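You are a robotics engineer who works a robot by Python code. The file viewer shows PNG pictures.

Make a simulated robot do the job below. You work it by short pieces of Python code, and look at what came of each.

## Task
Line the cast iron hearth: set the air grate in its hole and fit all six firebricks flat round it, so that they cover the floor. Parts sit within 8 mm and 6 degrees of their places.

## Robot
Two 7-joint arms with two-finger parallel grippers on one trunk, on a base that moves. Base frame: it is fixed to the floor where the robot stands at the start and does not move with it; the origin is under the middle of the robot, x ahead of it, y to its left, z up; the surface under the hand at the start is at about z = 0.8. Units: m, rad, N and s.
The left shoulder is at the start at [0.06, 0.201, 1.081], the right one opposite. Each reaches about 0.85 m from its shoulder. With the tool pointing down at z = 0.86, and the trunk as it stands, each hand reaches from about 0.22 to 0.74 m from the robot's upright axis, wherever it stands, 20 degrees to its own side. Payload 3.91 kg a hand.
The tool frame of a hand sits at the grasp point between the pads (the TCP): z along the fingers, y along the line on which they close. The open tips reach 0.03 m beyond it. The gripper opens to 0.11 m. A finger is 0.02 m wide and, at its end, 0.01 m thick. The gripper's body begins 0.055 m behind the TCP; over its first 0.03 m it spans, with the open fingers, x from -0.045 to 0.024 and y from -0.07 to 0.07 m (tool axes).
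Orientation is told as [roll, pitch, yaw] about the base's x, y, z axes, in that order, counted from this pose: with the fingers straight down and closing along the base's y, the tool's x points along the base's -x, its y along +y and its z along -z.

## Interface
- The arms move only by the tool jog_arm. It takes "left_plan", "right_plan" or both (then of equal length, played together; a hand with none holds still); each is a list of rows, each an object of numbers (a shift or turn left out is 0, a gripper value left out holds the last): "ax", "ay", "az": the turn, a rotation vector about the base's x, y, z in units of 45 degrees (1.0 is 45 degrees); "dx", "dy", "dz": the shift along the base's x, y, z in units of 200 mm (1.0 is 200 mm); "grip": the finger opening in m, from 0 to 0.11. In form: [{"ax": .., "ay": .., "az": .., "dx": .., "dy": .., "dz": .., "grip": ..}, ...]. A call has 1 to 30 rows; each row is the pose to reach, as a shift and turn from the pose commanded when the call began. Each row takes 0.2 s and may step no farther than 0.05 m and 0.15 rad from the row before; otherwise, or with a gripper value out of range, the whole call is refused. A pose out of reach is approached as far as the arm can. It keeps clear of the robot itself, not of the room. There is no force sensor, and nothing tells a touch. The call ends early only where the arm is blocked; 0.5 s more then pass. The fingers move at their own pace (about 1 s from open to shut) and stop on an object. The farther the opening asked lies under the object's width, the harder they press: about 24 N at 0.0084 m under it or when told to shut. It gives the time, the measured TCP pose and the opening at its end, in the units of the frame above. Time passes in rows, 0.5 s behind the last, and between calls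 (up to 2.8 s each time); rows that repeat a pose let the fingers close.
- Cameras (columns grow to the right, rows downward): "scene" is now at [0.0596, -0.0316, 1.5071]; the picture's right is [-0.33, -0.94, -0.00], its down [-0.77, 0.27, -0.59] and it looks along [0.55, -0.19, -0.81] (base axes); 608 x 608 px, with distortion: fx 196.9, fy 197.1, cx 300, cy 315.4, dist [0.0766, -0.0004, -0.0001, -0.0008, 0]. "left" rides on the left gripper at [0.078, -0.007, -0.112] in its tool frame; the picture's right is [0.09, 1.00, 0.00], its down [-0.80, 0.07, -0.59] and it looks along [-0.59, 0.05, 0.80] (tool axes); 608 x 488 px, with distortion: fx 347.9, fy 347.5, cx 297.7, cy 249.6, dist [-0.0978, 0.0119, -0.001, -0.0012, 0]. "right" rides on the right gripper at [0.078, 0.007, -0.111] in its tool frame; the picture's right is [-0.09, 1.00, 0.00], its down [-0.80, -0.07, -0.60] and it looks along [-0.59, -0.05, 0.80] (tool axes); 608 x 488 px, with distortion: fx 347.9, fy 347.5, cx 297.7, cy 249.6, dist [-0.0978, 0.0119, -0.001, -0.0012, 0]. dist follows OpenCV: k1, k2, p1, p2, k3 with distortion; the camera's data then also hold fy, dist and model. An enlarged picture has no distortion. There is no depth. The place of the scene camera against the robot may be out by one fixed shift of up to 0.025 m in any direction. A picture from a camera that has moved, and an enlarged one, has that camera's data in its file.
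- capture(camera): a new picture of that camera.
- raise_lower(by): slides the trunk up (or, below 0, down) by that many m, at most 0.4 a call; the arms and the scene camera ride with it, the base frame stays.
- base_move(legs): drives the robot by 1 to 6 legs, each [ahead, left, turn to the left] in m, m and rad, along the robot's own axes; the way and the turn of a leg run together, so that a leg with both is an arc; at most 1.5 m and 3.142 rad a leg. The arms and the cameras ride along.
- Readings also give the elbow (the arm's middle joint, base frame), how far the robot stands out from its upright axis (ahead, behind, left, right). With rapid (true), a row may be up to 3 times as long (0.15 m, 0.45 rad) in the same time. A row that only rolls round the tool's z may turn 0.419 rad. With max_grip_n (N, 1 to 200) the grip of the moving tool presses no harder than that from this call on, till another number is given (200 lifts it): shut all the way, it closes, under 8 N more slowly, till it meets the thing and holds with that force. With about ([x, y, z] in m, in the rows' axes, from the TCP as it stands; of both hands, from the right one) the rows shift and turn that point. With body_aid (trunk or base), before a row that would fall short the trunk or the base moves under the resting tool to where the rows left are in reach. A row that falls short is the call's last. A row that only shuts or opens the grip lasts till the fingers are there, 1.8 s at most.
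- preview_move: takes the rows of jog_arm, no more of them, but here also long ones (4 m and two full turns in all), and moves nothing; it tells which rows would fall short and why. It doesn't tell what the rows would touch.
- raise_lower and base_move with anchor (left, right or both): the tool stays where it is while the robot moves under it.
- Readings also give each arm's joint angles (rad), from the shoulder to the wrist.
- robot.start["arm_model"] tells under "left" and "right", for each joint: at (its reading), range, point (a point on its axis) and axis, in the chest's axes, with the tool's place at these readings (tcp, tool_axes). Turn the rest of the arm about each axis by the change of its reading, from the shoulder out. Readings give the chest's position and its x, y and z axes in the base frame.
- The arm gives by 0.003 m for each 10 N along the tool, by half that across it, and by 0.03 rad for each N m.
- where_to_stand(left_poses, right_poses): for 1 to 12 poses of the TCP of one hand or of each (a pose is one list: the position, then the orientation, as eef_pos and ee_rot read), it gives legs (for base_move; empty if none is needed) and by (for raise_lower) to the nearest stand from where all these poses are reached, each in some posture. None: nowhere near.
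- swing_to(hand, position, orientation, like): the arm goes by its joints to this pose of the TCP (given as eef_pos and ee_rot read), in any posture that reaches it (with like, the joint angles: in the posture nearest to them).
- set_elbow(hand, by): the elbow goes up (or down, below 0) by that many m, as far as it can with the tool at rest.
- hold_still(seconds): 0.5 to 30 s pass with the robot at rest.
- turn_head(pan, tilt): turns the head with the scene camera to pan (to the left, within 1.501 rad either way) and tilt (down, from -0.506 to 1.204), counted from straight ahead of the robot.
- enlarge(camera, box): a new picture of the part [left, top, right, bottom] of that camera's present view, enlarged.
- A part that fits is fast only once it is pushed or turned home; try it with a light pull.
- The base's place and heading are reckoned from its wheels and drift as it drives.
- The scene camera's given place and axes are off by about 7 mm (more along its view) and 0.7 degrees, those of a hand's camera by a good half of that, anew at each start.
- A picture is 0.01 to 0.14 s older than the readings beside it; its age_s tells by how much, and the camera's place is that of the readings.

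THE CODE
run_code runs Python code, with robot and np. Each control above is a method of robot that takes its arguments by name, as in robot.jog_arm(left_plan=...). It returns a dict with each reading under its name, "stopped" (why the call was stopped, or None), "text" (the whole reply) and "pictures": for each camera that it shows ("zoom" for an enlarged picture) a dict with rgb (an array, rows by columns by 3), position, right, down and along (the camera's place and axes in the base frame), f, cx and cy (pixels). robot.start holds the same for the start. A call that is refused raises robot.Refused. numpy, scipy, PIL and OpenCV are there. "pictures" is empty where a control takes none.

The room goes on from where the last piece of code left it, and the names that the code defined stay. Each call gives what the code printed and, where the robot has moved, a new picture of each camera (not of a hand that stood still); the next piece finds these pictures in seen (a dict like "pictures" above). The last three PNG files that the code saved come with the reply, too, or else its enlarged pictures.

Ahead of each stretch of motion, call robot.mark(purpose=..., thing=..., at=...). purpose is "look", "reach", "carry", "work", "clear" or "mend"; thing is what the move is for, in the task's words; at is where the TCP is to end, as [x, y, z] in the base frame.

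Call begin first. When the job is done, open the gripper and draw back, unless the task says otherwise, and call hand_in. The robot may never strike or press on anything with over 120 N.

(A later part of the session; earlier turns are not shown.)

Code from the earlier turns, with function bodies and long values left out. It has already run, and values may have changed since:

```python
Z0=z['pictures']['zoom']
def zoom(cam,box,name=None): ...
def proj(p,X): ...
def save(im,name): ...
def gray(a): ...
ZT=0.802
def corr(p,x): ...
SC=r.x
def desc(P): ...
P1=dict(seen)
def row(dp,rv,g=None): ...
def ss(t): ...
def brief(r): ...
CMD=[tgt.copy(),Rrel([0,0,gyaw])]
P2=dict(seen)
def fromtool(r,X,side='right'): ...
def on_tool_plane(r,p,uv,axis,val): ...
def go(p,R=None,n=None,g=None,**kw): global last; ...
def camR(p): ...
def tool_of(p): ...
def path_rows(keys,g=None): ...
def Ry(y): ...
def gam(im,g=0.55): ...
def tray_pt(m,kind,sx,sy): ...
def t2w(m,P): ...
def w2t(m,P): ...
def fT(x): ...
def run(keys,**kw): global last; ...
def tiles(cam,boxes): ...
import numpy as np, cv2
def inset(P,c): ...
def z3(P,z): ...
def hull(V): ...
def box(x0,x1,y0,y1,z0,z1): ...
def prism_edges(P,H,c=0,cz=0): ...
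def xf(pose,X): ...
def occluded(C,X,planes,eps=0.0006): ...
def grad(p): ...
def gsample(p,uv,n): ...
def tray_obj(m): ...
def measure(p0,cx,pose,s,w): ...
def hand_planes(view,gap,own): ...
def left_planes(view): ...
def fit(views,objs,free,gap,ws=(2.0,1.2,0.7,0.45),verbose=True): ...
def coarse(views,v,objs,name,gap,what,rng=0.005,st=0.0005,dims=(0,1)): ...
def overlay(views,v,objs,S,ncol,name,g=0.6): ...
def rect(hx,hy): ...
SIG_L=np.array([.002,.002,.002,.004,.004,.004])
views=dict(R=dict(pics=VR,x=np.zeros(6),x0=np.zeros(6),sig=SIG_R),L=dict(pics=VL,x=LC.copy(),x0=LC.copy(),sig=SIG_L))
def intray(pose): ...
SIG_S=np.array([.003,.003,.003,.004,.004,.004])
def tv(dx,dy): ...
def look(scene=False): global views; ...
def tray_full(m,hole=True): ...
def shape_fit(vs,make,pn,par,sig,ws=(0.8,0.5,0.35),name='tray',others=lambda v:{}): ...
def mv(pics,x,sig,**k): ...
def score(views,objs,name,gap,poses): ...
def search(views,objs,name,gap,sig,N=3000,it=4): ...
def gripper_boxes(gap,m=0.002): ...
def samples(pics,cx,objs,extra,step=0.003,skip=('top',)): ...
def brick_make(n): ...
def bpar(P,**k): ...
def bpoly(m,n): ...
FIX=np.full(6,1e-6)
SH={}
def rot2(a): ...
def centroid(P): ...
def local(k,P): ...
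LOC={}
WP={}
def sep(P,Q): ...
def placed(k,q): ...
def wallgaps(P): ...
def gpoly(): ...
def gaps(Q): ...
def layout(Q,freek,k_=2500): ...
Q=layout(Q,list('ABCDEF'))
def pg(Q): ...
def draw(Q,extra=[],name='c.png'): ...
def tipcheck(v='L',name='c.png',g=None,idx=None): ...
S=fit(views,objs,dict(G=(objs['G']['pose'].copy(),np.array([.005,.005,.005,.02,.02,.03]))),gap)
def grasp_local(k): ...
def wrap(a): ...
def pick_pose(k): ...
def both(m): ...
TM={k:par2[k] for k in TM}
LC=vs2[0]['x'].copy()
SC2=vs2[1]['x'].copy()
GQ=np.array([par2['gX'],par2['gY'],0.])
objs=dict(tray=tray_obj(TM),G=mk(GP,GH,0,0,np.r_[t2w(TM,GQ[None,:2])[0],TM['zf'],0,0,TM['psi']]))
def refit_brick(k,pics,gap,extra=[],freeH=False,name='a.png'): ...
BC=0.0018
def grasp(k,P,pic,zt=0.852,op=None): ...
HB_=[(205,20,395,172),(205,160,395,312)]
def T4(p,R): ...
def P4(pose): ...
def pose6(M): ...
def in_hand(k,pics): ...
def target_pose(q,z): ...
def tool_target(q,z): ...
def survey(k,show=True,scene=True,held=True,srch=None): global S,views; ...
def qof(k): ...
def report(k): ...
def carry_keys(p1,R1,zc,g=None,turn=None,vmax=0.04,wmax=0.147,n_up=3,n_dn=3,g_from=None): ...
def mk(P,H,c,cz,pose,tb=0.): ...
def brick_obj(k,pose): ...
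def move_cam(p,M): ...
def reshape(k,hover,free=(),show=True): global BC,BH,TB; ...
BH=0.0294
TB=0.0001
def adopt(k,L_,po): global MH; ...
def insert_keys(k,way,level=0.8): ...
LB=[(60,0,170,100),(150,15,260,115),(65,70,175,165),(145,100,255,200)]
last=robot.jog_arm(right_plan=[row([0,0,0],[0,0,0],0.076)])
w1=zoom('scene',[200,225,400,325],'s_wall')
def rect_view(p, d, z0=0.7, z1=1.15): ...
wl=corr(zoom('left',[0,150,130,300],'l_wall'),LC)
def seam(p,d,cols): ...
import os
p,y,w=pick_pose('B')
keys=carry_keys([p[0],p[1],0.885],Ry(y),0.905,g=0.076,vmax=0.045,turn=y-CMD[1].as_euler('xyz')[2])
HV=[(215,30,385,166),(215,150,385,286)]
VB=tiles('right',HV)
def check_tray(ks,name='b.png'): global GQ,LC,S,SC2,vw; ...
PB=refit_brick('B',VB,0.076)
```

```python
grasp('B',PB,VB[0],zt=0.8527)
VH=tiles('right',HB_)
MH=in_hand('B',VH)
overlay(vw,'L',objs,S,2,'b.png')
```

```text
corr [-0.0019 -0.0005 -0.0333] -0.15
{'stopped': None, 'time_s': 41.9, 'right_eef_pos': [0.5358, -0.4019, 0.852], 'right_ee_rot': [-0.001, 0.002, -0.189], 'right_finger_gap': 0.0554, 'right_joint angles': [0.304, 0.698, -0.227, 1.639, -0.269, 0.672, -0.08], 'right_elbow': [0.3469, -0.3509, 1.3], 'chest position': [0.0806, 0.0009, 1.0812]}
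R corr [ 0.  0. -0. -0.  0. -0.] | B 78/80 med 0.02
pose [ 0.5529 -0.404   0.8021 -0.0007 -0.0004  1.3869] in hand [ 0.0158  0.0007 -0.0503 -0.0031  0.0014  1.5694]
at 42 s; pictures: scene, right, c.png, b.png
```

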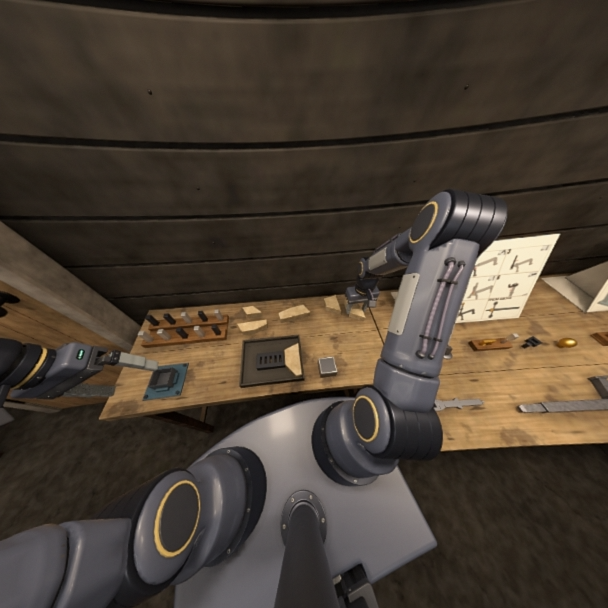

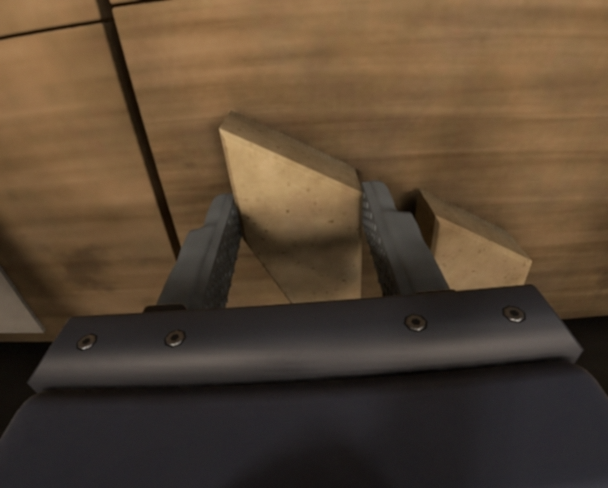

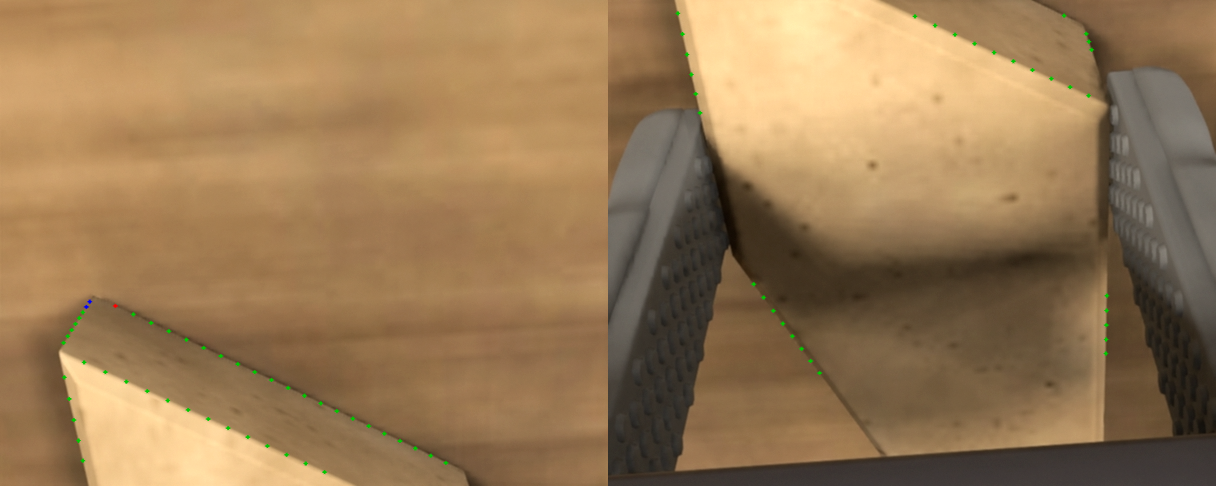

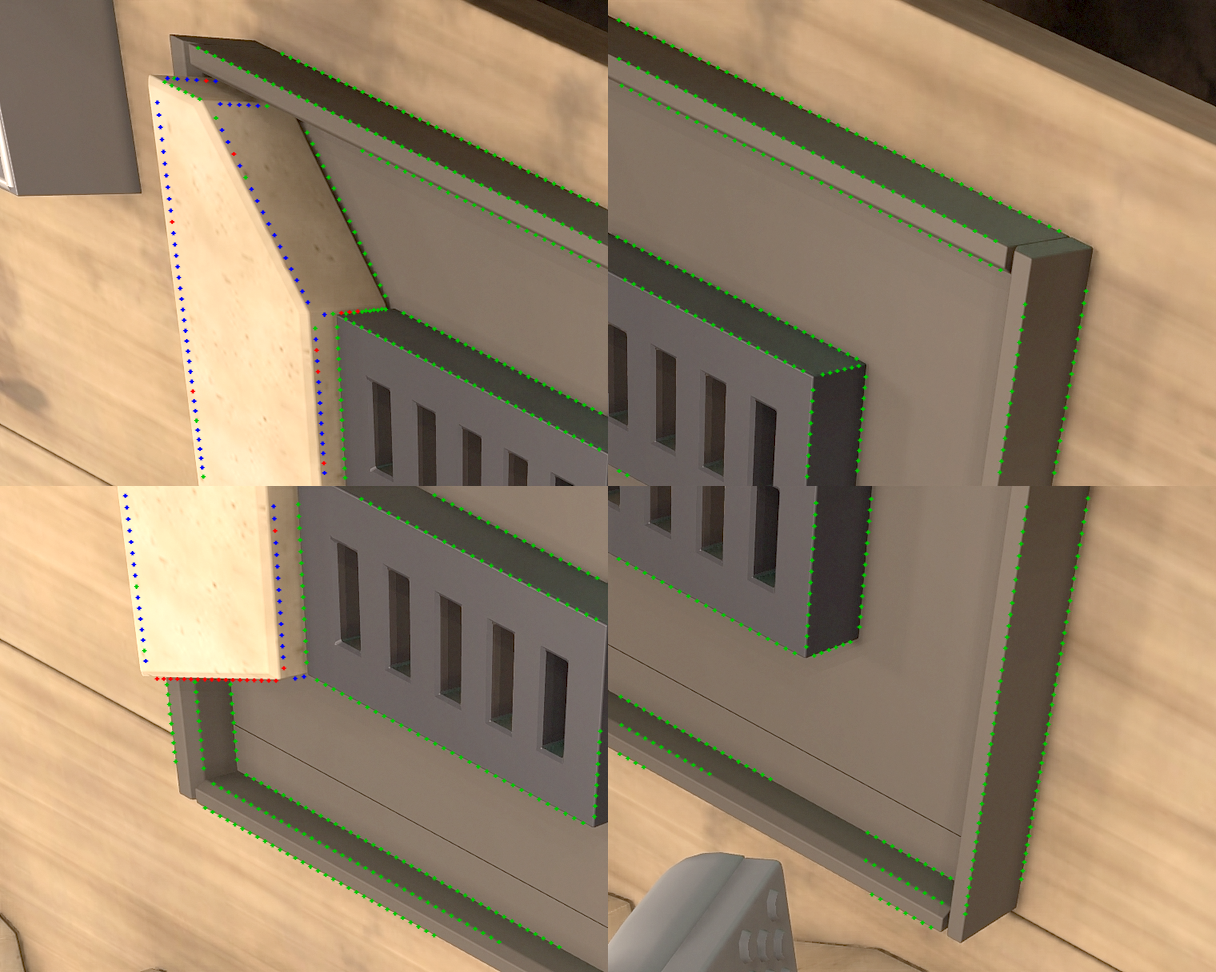

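```python
ZO=0.0018;ZS=TM['zf']+ZO
def refit_brick(k,pics,gap,name='a.png'):
    n=len(SH[k]);V=mv(pics,np.zeros(6),FIX,gap=gap)
    o={k:mk(SH[k],BH,BC,BC,[0,0,ZT+ZO,0,0,0])}
    d=coarse({'R':V},'R',o,[k],gap,'obj',0.006)
    m,SS=shape_fit([V],brick_make(n),[a+str(i) for i in range(n) for a in'xy'],bpar(SH[k]+d[:2],H=BH,c=BC,cz=BC,z0=ZT+ZO),{},ws=(2,1.2,0.8,0.5,0.35),name='b')
    overlay({'X':V},'X',dict(b=brick_make(n)(m)),{'X':SS[0]},len(pics),name,g=1.0)
    P=bpoly(m,n);print(k,d,desc(P));return P
def in_hand(k,pics):
    gap=last['right_finger_gap'];vv=dict(R=mv(pics,np.zeros(6),FIX));o={k:brick_obj(k,np.r_[WP[k][:2],ZT+ZO,0,0,WP[k][2]])}
    coarse(vv,'R',o,[k],gap,'obj',0.004)
    S=fit(vv,o,{k:(o[k]['pose'].copy(),np.array([.005,.005,.002,.01,.01,.03]))},gap)
    M=np.linalg.inv(T4(*tool_of(pics[0])))@P4(o[k]['pose']);print('pose',o[k]['pose'].round(4),'in hand',pose6(M).round(4));return M
def check_tray(ks,name='b.png',both=False):
    global S,vw,GQ
    vw=dict(L=mv(tiles('left',LB),LC,SIG_L),S=mv(tiles('scene',[(235,332,277,392),(265,330,310,388)]),SC2,SIG_S))
    for k in ks:objs[k]['pose'][2:5]=[TM['zf'] if k=='G' else ZS,0,0]
    for v in vw:coarse(vw,v,objs,list(objs),0,'cam',0.004)
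    S=fit(vw,objs,{k:(objs[k]['pose'].copy(),np.array([.002,.002,.0001 if k=='G' else .001,.001 if k=='G' else .01,.001 if k=='G' else .01,.02])) for k in ks},0,ws=(1.5,1.0,0.7,0.45))
    for k in ks:print(k,intray(objs[k]['pose']))
    GQ=qof('G');pg({n:qof(n) for n in objs if n in LOC})
    overlay(vw,'L',objs,S,2,name)
    if both:overlay(vw,'S',objs,S,2,'c.png')
objs['A']['pose'][:2]=t2w(TM,[[-0.01685,-0.0761]])[0]
check_tray(['A','G'])
PB=refit_brick('B',VB,0.076);SH['B']=PB;LOC['B'],WP['B']=local('B',PB)
MH=in_hand('B',VH)
def slot(k,q0,push,margin=0.0004):
    """centre the brick across its channel, and slide it along push till the nearest gap is margin"""
    P=LOC[k];G_=gpoly();q=np.array(q0,float);q[2]=0
    if k in'BC':q[0]=(TM['b']-P[:,0].max()+G_[:,0].max()-P[:,0].min())/2
    if k in'EF':q[0]=(-TM['b']-P[:,0].min()+G_[:,0].min()-P[:,0].max())/2
    if k=='D':q[1]=(TM['a']-P[:,1].max()+G_[:,1].max()-P[:,1].min())/2
    push=np.array([*push,0.]);q=q-push*0.008
    def mg(q):
        Pk=placed(k,q);w=wallgaps(Pk);w=w[2:] if k in'BCEF' else w[:2]
        return min(list(w)+[sep(Pk,placed(n,qof(n))) for n in objs if n in LOC and n!=k])
    while mg(q+push*0.00005)>margin:q=q+push*0.00005
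    return q
def allg(k,q):
    d={n:qof(n) for n in objs if n in LOC and n!=k};d[k]=q;pg(d)
Q['B']=slot('B',Q['B'],(0,-1));allg('B',Q['B']);print(Q['B'])
t,Rn=tool_target(Q['B']+[0.0003,0.004,0],0.851);print(t,np.degrees(Rn.as_euler('xyz')))
t=t+[0.001,0,-0.002];Rn=Ry(Rn.as_euler('xyz')[2])
keys=carry_keys(t,Rn,0.912)
print(len(keys),robot.preview_move(right_plan=path_rows(keys))['text'])
```

```text
L corr [-1.  -0.7 -0.5  6.6 -3.1  0.6] | tray 557/557 med 0.04 | G 312/312 med 0.05 | A 157/161 med 0.04
S corr [  2.4   2.2 -19.   11.4   5.    9.6] | tray 782/782 med 0.05 | G 218/218 med 0.05 | A 151/151 med 0.05
A [-17.2  -76.05 815.48   0.01   0.04   0.24]
G [ -7.46   3.28 813.68  -0.02   0.    -0.11]
{'A-near': 0.5, 'A-right': 0.6, 'A-G': 1.4}
[ 0. -0.  0.  0.  0. -0.] 122 0.051 0.04
B [-0.0005  0.      0.    ] ('L', array([52. , 58.6, 33.3, 73.5, 64.1]), 'A', array([ 59.3, 157.7, 112.3,  89.7, 121. ]), 'area', 4367)
R corr [ 0.  0.  0.  0.  0. -0.] | B 76/78 med 0.02
pose [ 0.5523 -0.4038  0.8035 -0.003   0.0003  1.3879] in hand [ 0.0152  0.0008 -0.0489 -0.0053  0.0021  1.5704]
{'A-near': 0.5, 'A-right': 0.6, 'A-G': 1.4, 'B-far': 0.9, 'B-right': 0.4, 'B-G': 1.1, 'AB': 1.1}
[ 0.04899073 -0.05021038  0.        ]
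[ 0.48461817 -0.05959255  0.89998455] [   0.11874147    0.30604154 -102.73738213]
18 every row is in reach
at 42 s; pictures: scene, b.png, a.png
```

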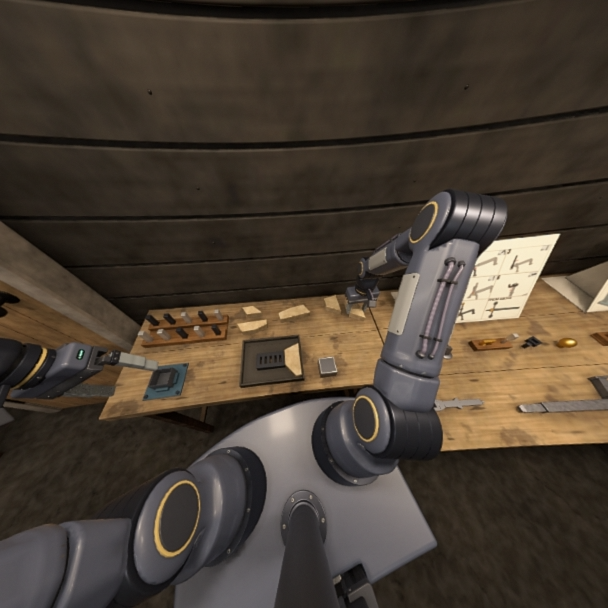

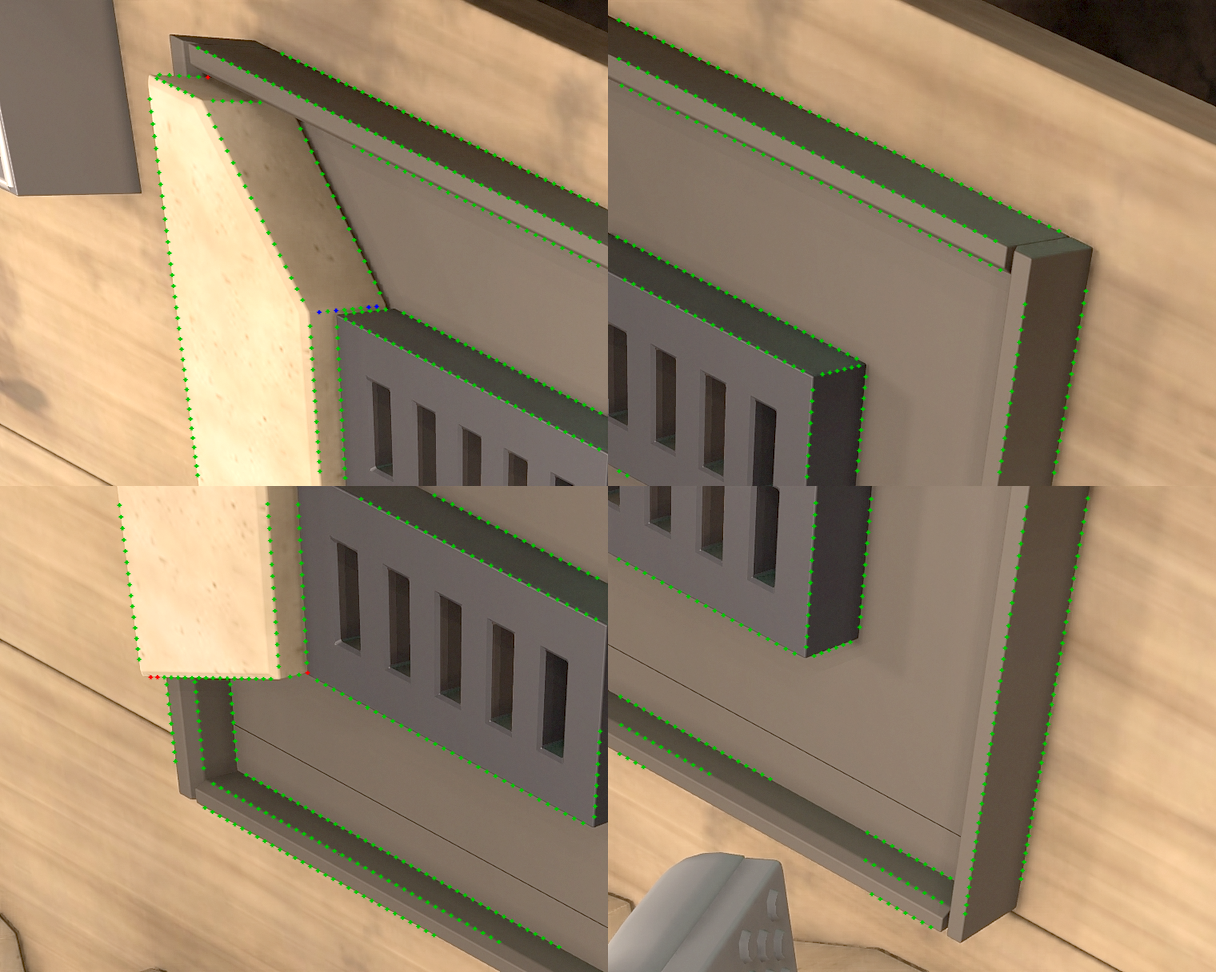

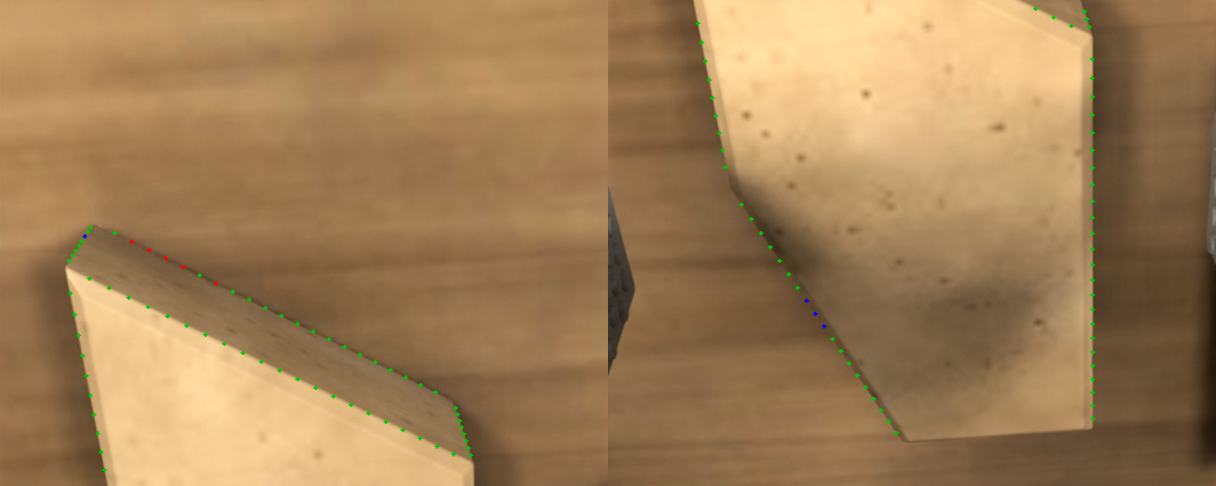

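```python
robot.mark(purpose='carry',thing='firebrick',at=[float(t[0]),float(t[1]),0.865])
run(keys)
survey('B')
```

```text
{'stopped': None, 'time_s': 45.9, 'right_eef_pos': [0.4832, -0.0589, 0.8986], 'right_ee_rot': [-0.002, -0.003, -1.786], 'right_finger_gap': 0.0554, 'right_joint angles': [-0.827, 0.831, -0.567, 1.925, 0.145, 0.62, 2.054], 'right_elbow': [0.3075, -0.1096, 1.3589], 'chest position': [0.0816, 0.0009, 1.0815]}
[array([ 0.0005, -0.001 ]), array([-0.0015,  0.0005]), array([-0.0005, -0.    ])]
R corr [-0.2 -0.9  0.9  6.7 -0.9 -9.4] | tray 231/234 med 0.04 | G 109/110 med 0.13 | A 36/38 med 0.12 | B 92/92 med 0.05
L corr [-0.2 -1.3 -0.3  5.9 -1.5  1.8] | tray 467/467 med 0.04 | G 316/316 med 0.06 | A 136/139 med 0.04 | B 85/85 med 0.08
S corr [  2.    1.6 -19.6  12.3   4.2   9.9] | tray 587/591 med 0.06 | G 216/216 med 0.06 | A 136/139 med 0.07 | B 49/66 med 0.11
pred [ 48.48 -46.98 849.07  -0.24   0.34   0.37]
fit  [ 48.33 -47.18 849.67  -0.02   0.13   0.26] target [ 48.99 -50.21]
{'A-near': 0.5, 'A-right': 0.6, 'A-G': 1.4, 'B-far': 1.3, 'B-right': 3.6, 'B-G': 0.3, 'AB': 1.8}
tool [ 0.4835 -0.0605  0.8984] [-0.0004  0.0049 -1.7893] cmd [ 0.4856 -0.0596  0.898 ] [ 0.      0.     -1.7931]
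bottom z [849.7 849.7 849.7 849.6 849.6]
at 46 s; pictures: scene, right, a.png, b.png, c.png
```

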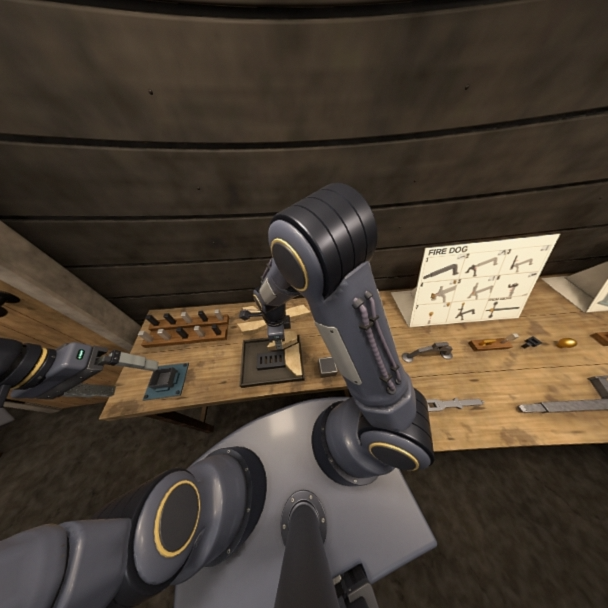

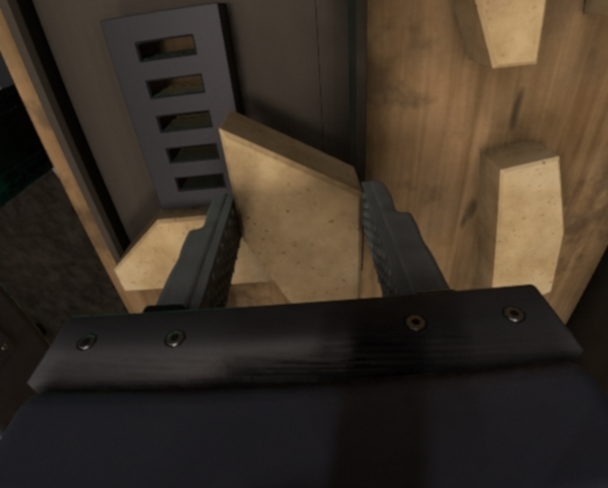

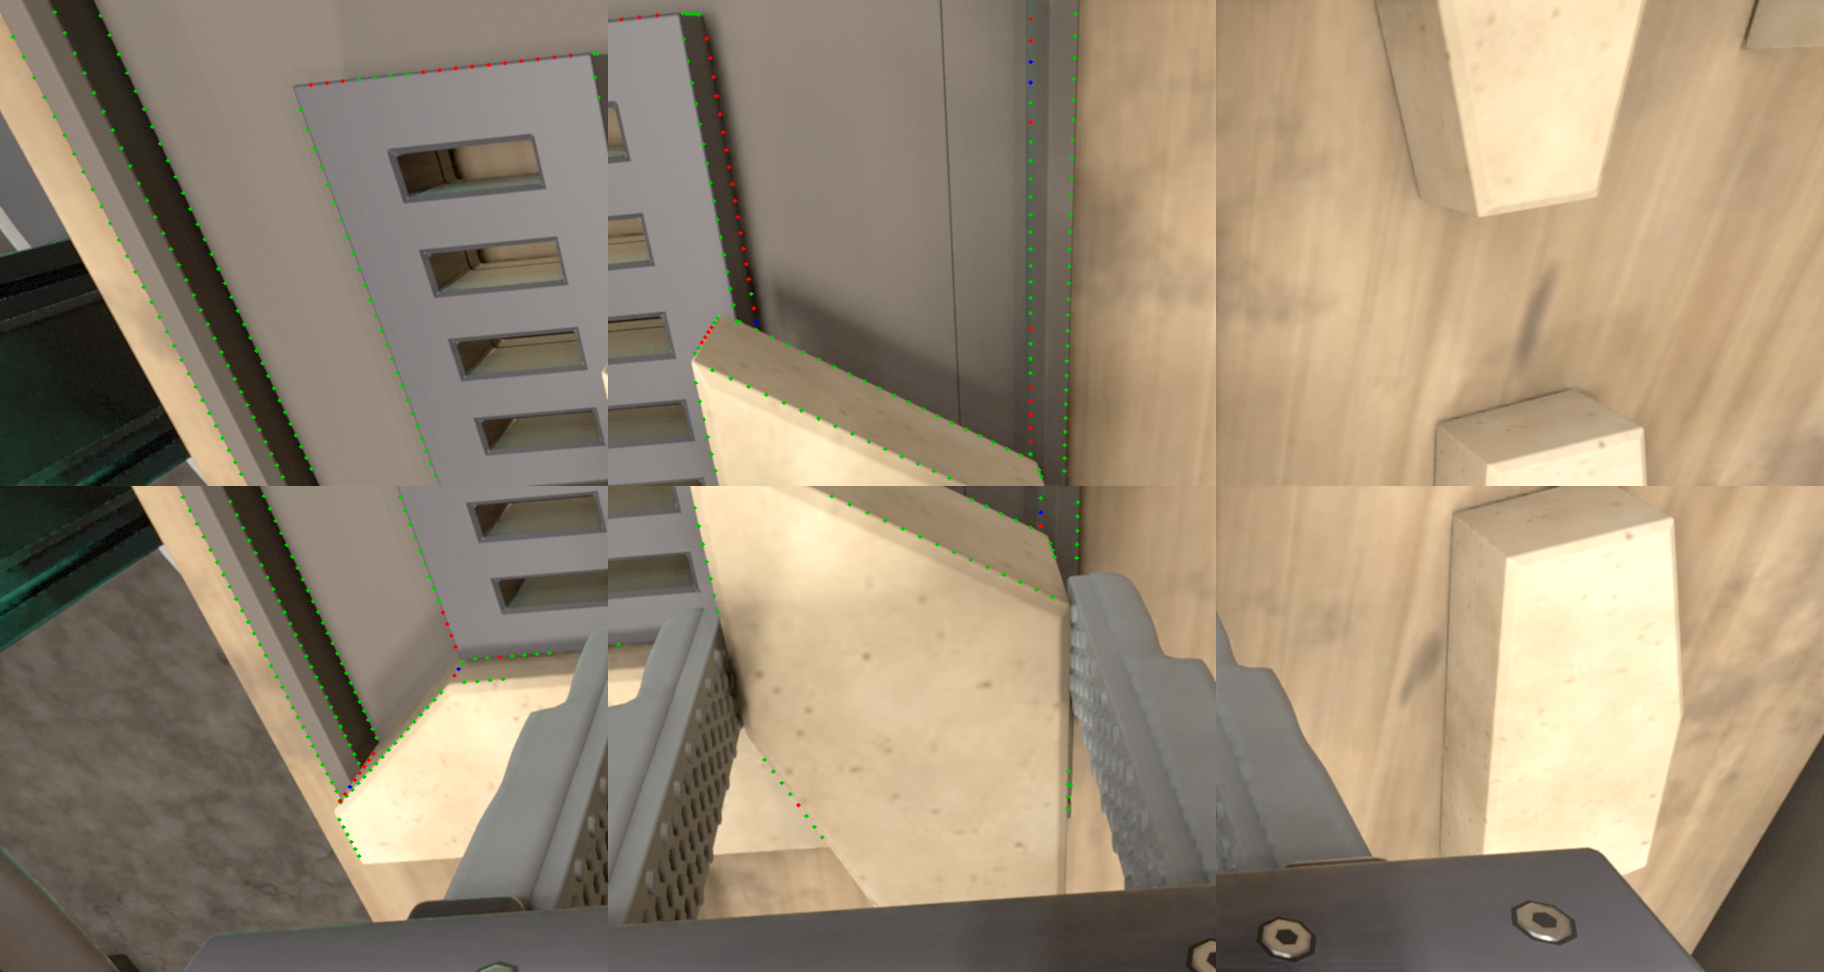

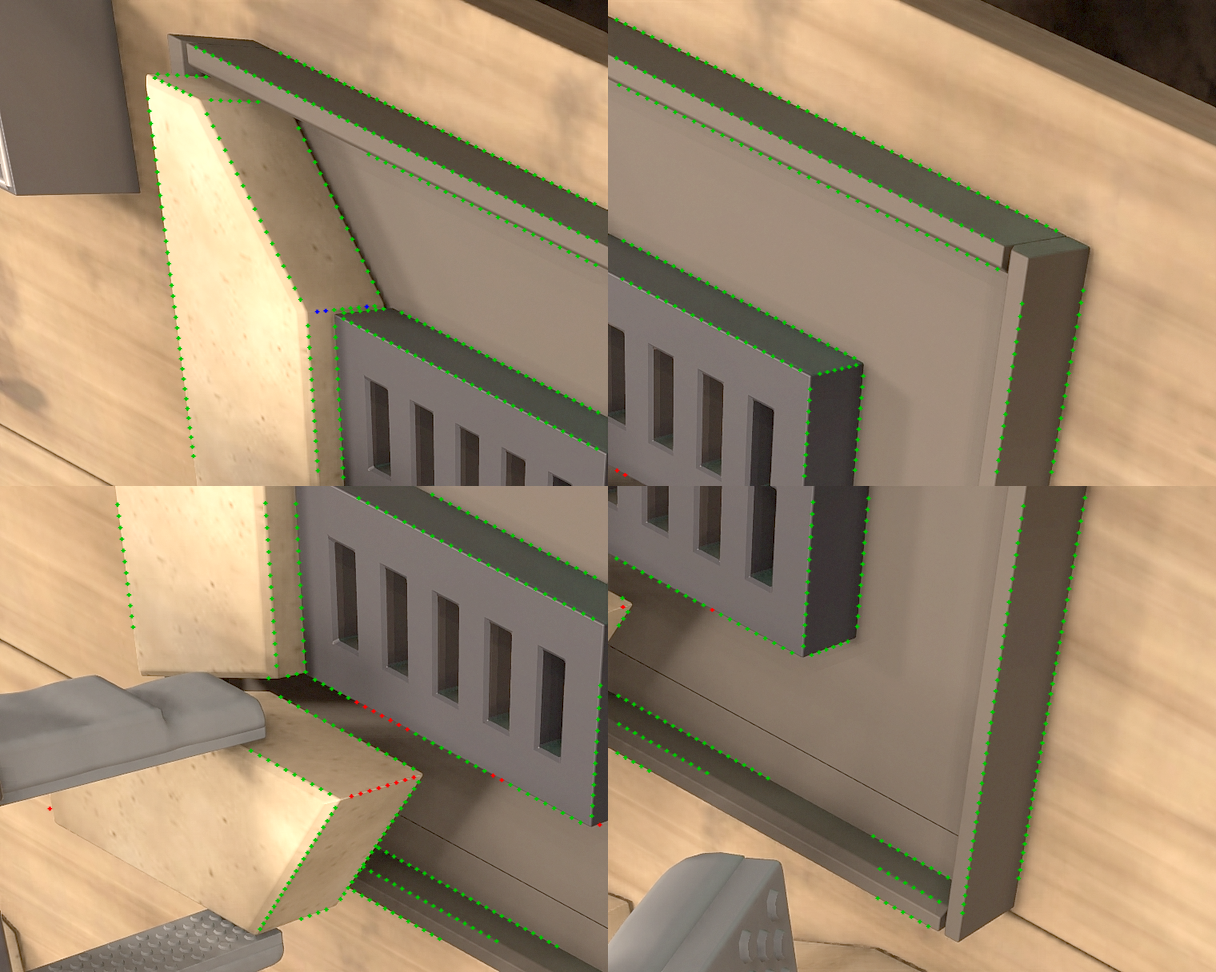

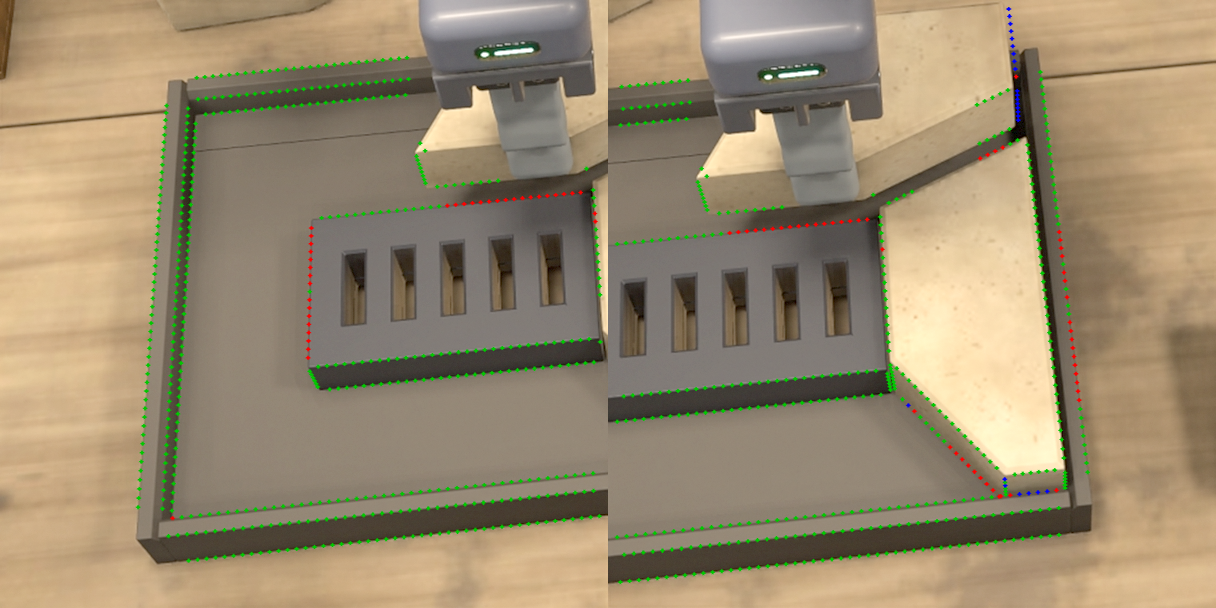

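```python
def reshape(k,hover,hgap,show=False):
    po=objs[k]['pose'];n=len(LOC[k]);gap=last['right_finger_gap']
    def make(m):
        o=mk(bpoly(m,n),BH,BC,BC,[po[0],po[1],m['pz'],m['rx'],m['ry'],po[5]],TB);o['skip']=();return o
    oth={a:dict(o,blind=True) for a,o in objs.items() if a!=k}
    T=np.array([.0002]*3+[.0005]*3);Rv=dict(views['R'],gap=gap)
    vs=[mv(views['R']['pics'],views['R']['x'],T*2,gap=gap,others=oth)]+[mv(views[v]['pics'],views[v]['x'],T,hand=Rv,others=oth) for v in views if v!='R']
    M=P4(po)@np.linalg.inv(P4(np.r_[WP[k][:2],ZT+ZO,0,0,WP[k][2]]))
    hv=mv([move_cam(p,M) for p in hover],np.zeros(6),np.array([.003]*3+[.02]*3),gap=hgap)
    m0=bpar(LOC[k],pz=po[2],rx=po[3],ry=po[4])
    m,SS=shape_fit(vs+[hv],make,[a+str(i) for i in range(n) for a in'xy']+['pz','rx','ry'],m0,{'rx':0.02,'ry':0.02},ws=(1.8,1.2,0.8,0.5),name=k)
    P=bpoly(m,n);print(desc(P))
    L_,W_=local(k,P);print((L_*1000).round(1).tolist(),'was',(LOC[k]*1000).round(1).tolist())
    if show:
        for V,Sv,nm,nc in list(zip(vs,SS,('a.png','b.png','c.png'),(3,2,2)))[1:]:overlay({'X':V},'X',{k:make(m)},{'X':Sv},nc,nm)
    return L_,pose6(P4(make(m)['pose'])@P4(np.r_[W_[:2],0,0,0,W_[2]]))
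L_,po=reshape('B',VB,0.076,show=True);print(intray(po))
```

```text
[-0.3 -0.8  0.8  6.7 -0.6 -9.5] 88 0.046 0.03
[-0.2 -1.3 -0.3  6.  -1.6  1.8] 84 0.039 0.11
[  2.    1.6 -19.6  12.2   4.    9.9] 64 0.045 0.0
[-0.8 -0.5 -0.4  2.2 -4.2 -1.8] 117 0.022 0.03
('L', array([51.8, 57.6, 33.2, 71.9, 63.8]), 'A', array([ 59.4, 157.6, 111.2,  91. , 120.8]), 'area', 4289)
[[-28.1, 56.5], [-28.3, 4.7], [-6.5, -48.7], [26.7, -48.1], [26.7, 23.8]] was [[-28.2, 57.2], [-28.5, 5.2], [-6.6, -49.1], [26.7, -49.3], [26.7, 24.2]]
[ 48.12 -46.54 849.86  -0.15  -0.02   0.1 ]
at 46 s; pictures: b.png, c.png
```

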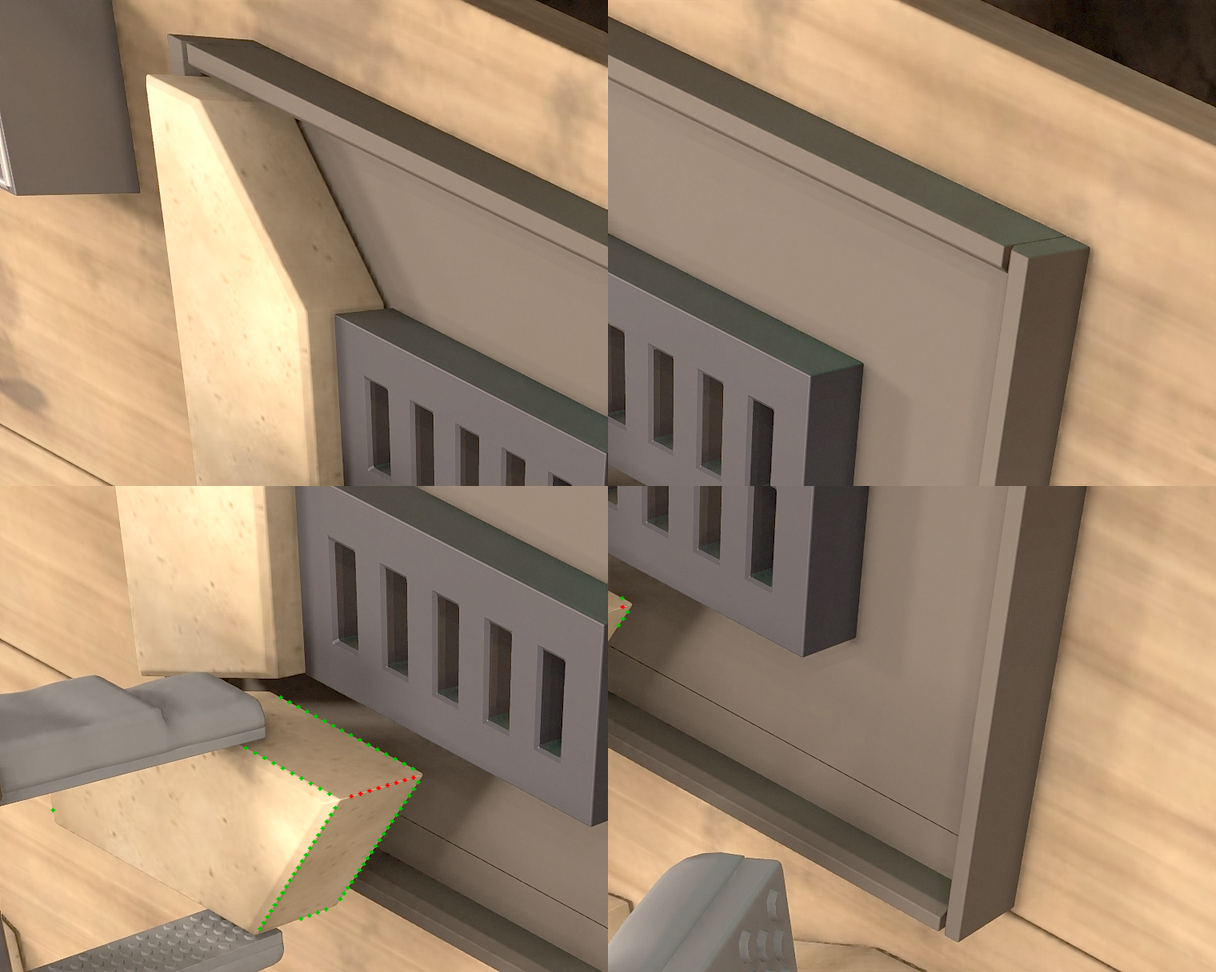

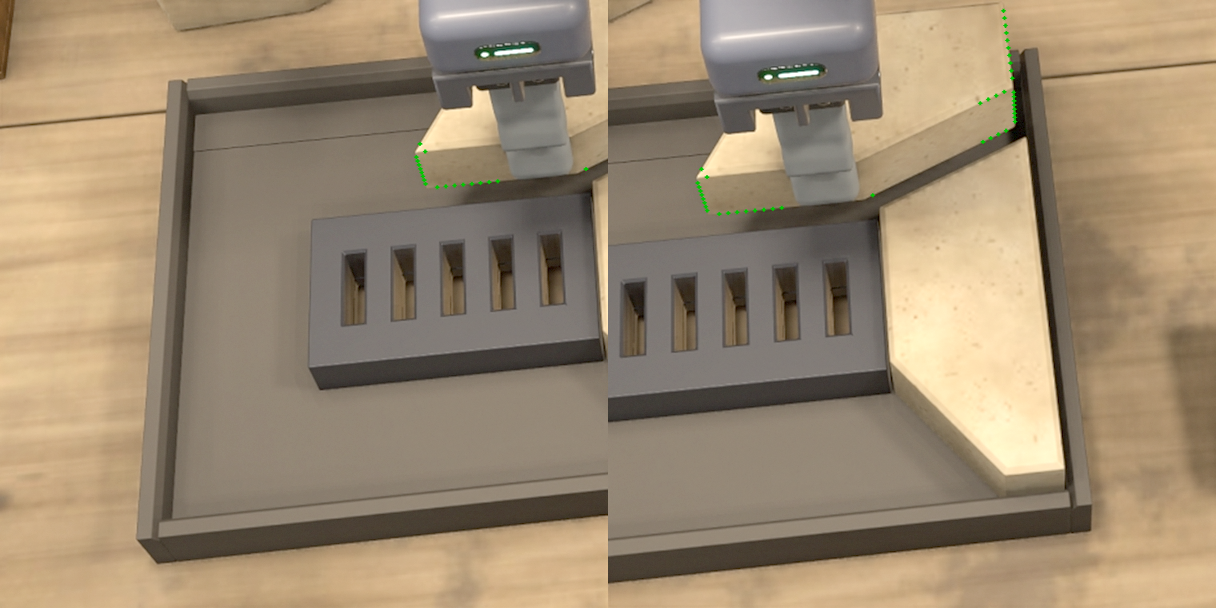

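```python
adopt('B',L_,po)
Q['B']=q=slot('B',Q['B'],(0,-1),0.0005);allg('B',q);print(q)
e=np.array([0.0002,0.003,0]);zE=0.8168
keys=insert_keys('B',[(q+e,0.847),(q+e,0.841),(q+e,0.834),(q+e*[0,1,0],0.828),(q+e*[0,1,0],0.822),(q+e*[0,0.5,0],0.8185),(q,zE+0.0003),(q,zE)])
robot.mark(purpose='carry',thing='firebrick',at=keys[-1][0].tolist())
run(keys)
survey('B',show=False);overlay(views,'L',objs,S,2,'b.png');overlay(views,'S',objs,S,2,'c.png')
```

```text
{'A-near': 0.5, 'A-right': 0.6, 'A-G': 1.4, 'B-far': 1.0, 'B-right': 0.5, 'B-G': 1.2, 'AB': 1.0}
[ 0.04889818 -0.05071038  0.        ]
tip z at end 0.8353
{'stopped': None, 'time_s': 47.6, 'right_eef_pos': [0.483, -0.0637, 0.8648], 'right_ee_rot': [-0.001, -0.002, -1.793], 'right_finger_gap': 0.0554, 'right_joint angles': [-0.77, 0.901, -0.532, 1.936, 0.173, 0.527, 2.028], 'right_elbow': [0.3308, -0.1003, 1.3433], 'chest position': [0.0817, 0.0009, 1.0815]}
[array([ 0.0015, -0.0005]), array([-0.001 ,  0.0015]), array([-0.0005, -0.    ])]
R corr [-1.  -1.1 -1.   5.7  3.4 -6.8] | tray 209/218 med 0.04 | G 90/113 med 0.15 | A 25/25 med 0.04 | B 88/89 med 0.04
L corr [-0.3 -1.2 -0.3  6.  -1.6  1.8] | tray 456/457 med 0.04 | G 302/302 med 0.05 | A 125/127 med 0.04 | B 81/81 med 0.04
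S corr [  1.7   1.6 -19.8  12.2   3.8  10.1] | tray 612/615 med 0.06 | G 184/184 med 0.06 | A 122/125 med 0.06 | B 28/28 med 0.13
pred [ 47.86 -49.85 816.98  -0.39   0.3   -0.1 ]
fit  [ 47.79 -50.25 817.55  -0.08   0.16  -0.33] target [ 48.9  -50.71]
{'A-near': 0.5, 'A-right': 0.6, 'A-G': 1.4, 'B-far': 2.0, 'B-right': 1.0, 'B-G': 0.1, 'AB': -0.0}
tool [ 0.4824 -0.0642  0.8655] [-0.0036  0.0042 -1.7962] cmd [ 0.4855 -0.0639  0.865 ] [-0.0003  0.0021 -1.7948]
bottom z [817.5 817.6 817.6 817.5 817.4]
at 48 s; pictures: scene, right, b.png, c.png
```

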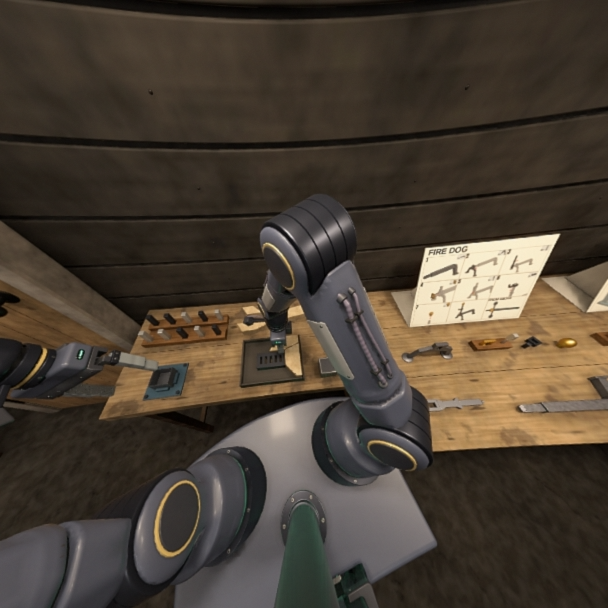

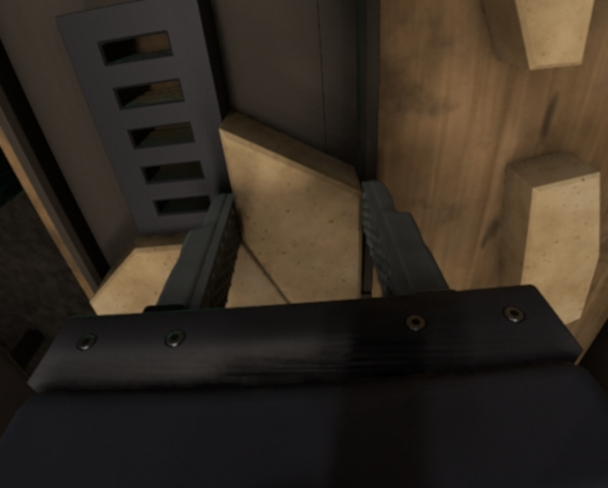

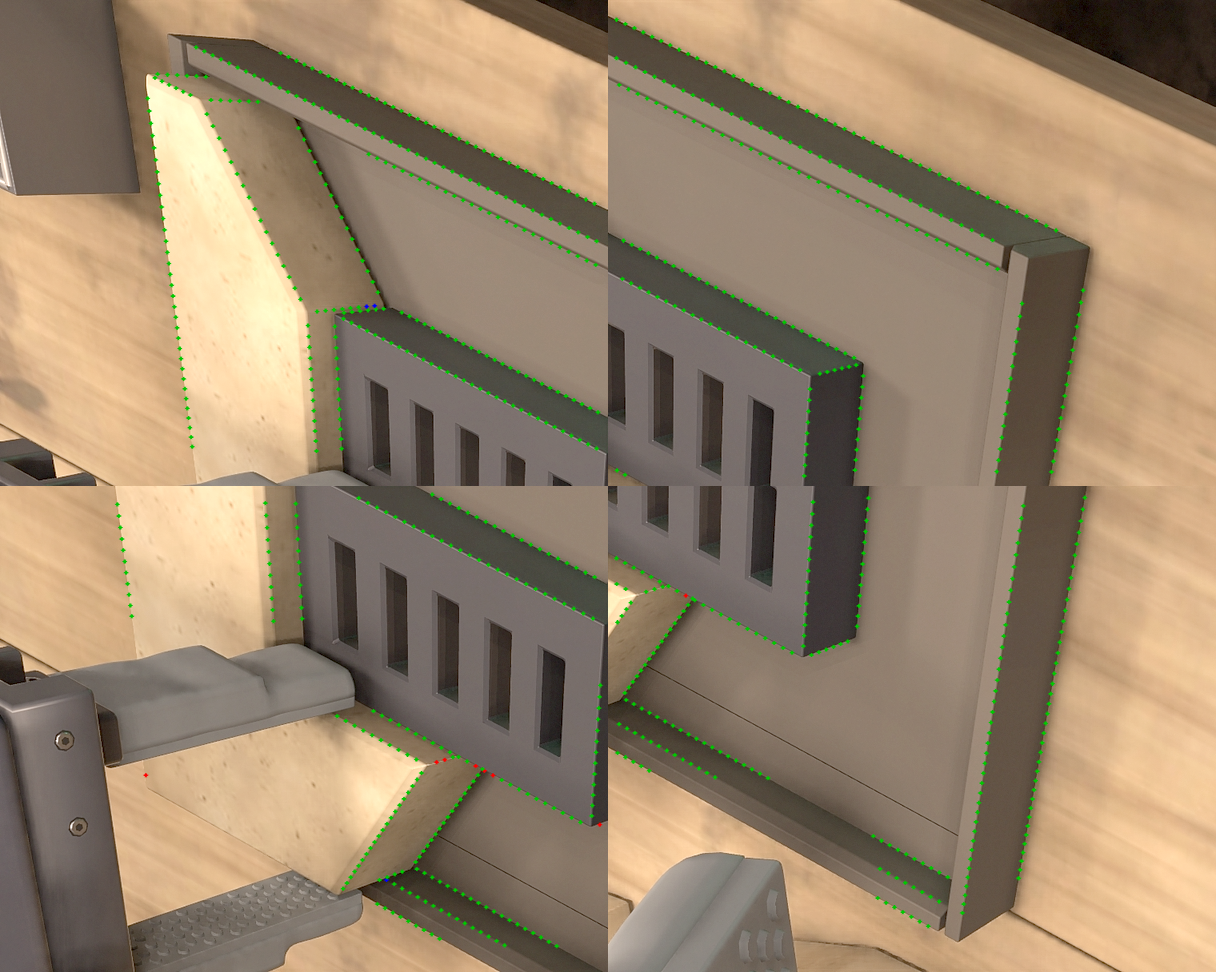

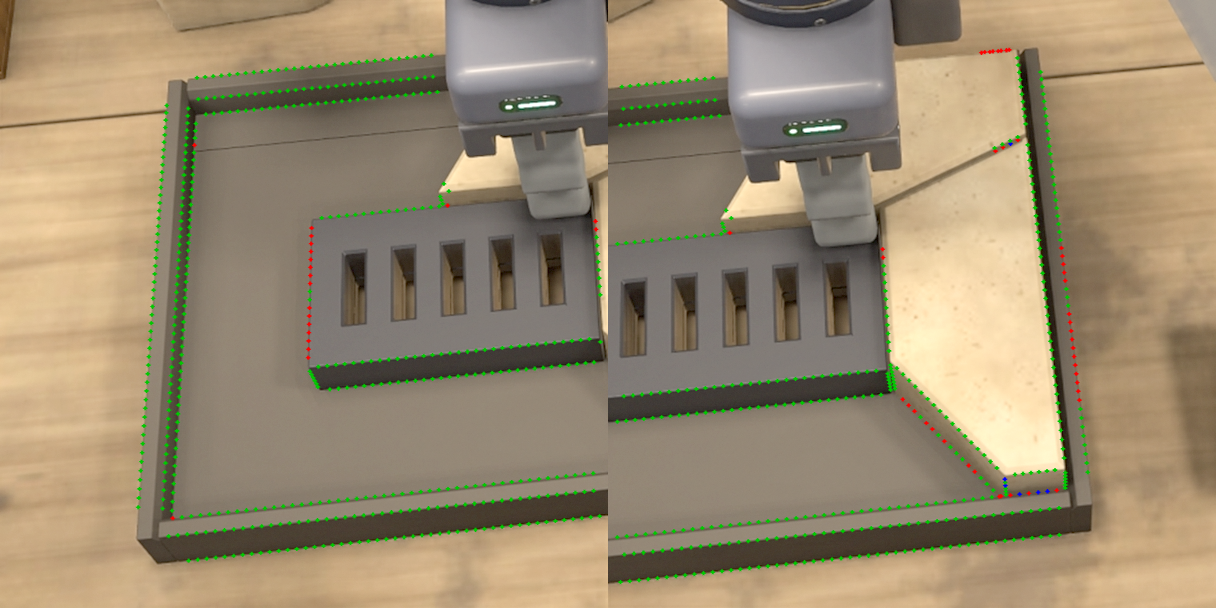

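```python
def release(op):
    global last
    robot.mark(purpose='clear',thing='firebrick',at=CMD[0].tolist())
    last=robot.jog_arm(right_plan=[row([0,0,0],[0,0,0],op)]);brief(last)
def to_hover(k,op,turn=None,z=0.886):
    p,y,w=pick_pose(k)
    keys=carry_keys([p[0],p[1],z],Ry(y),0.905,g=op,vmax=0.045,turn=turn)
    txt=robot.preview_move(right_plan=path_rows(keys))['text'];print(len(keys),txt)
    assert 'every row' in txt
    robot.mark(purpose='reach',thing='firebrick',at=[float(p[0]),float(p[1]),0.855])
    run(keys)
release(0.076)
to_hover('C',0.076)
VC=tiles('right',HV)
check_tray(['A','B','G'],both=True)
PC=refit_brick('C',VC,0.076)
```

```text
{'stopped': None, 'time_s': 48.6, 'right_eef_pos': [0.4832, -0.0636, 0.8644], 'right_ee_rot': [-0.003, -0.004, -1.793], 'right_finger_gap': 0.0764, 'right_joint angles': [-0.768, 0.902, -0.532, 1.932, 0.173, 0.529, 2.028], 'right_elbow': [0.3311, -0.0979, 1.3432], 'chest position': [0.0816, 0.0009, 1.0815]}
19 every row is in reach
{'stopped': None, 'time_s': 52.7, 'right_eef_pos': [0.6083, -0.3241, 0.8875], 'right_ee_rot': [0.001, -0.001, -0.161], 'right_finger_gap': 0.0764, 'right_joint angles': [0.12, 0.771, -0.176, 1.464, -0.293, 0.848, 0.106], 'right_elbow': [0.3703, -0.3124, 1.2979], 'chest position': [0.0807, 0.0007, 1.0819]}
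L corr [-1.7 -0.9 -0.1  6.8 -1.4  2. ] | tray 454/454 med 0.04 | G 313/313 med 0.05 | A 156/161 med 0.06 | B 117/117 med 0.04
S corr [  2.4   1.6 -18.9  12.2   5.    9.9] | tray 704/704 med 0.05 | G 217/217 med 0.04 | A 149/149 med 0.10 | B 152/152 med 0.06
A [-17.41 -76.17 815.28   0.04   0.14  -0.  ]
B [ 47.6  -50.46 815.37  -0.01  -0.02  -0.31]
G [ -7.46   3.31 813.64   0.01  -0.    -0.13]
{'A-near': 0.3, 'A-right': 0.7, 'A-G': 1.5, 'B-far': 2.2, 'B-right': 0.8, 'B-G': -0.0, 'AB': 0.1}
[0. 0. 0. 0. 0. 0.] 117 0.065 0.03
C [-0.004  0.     0.   ] ('L', array([88.3, 56.3, 43.9, 63.9]), 'A', array([ 59.3,  78. , 101.8, 121. ]), 'area', 3637)
at 53 s; pictures: scene, right, b.png, c.png, a.png
```

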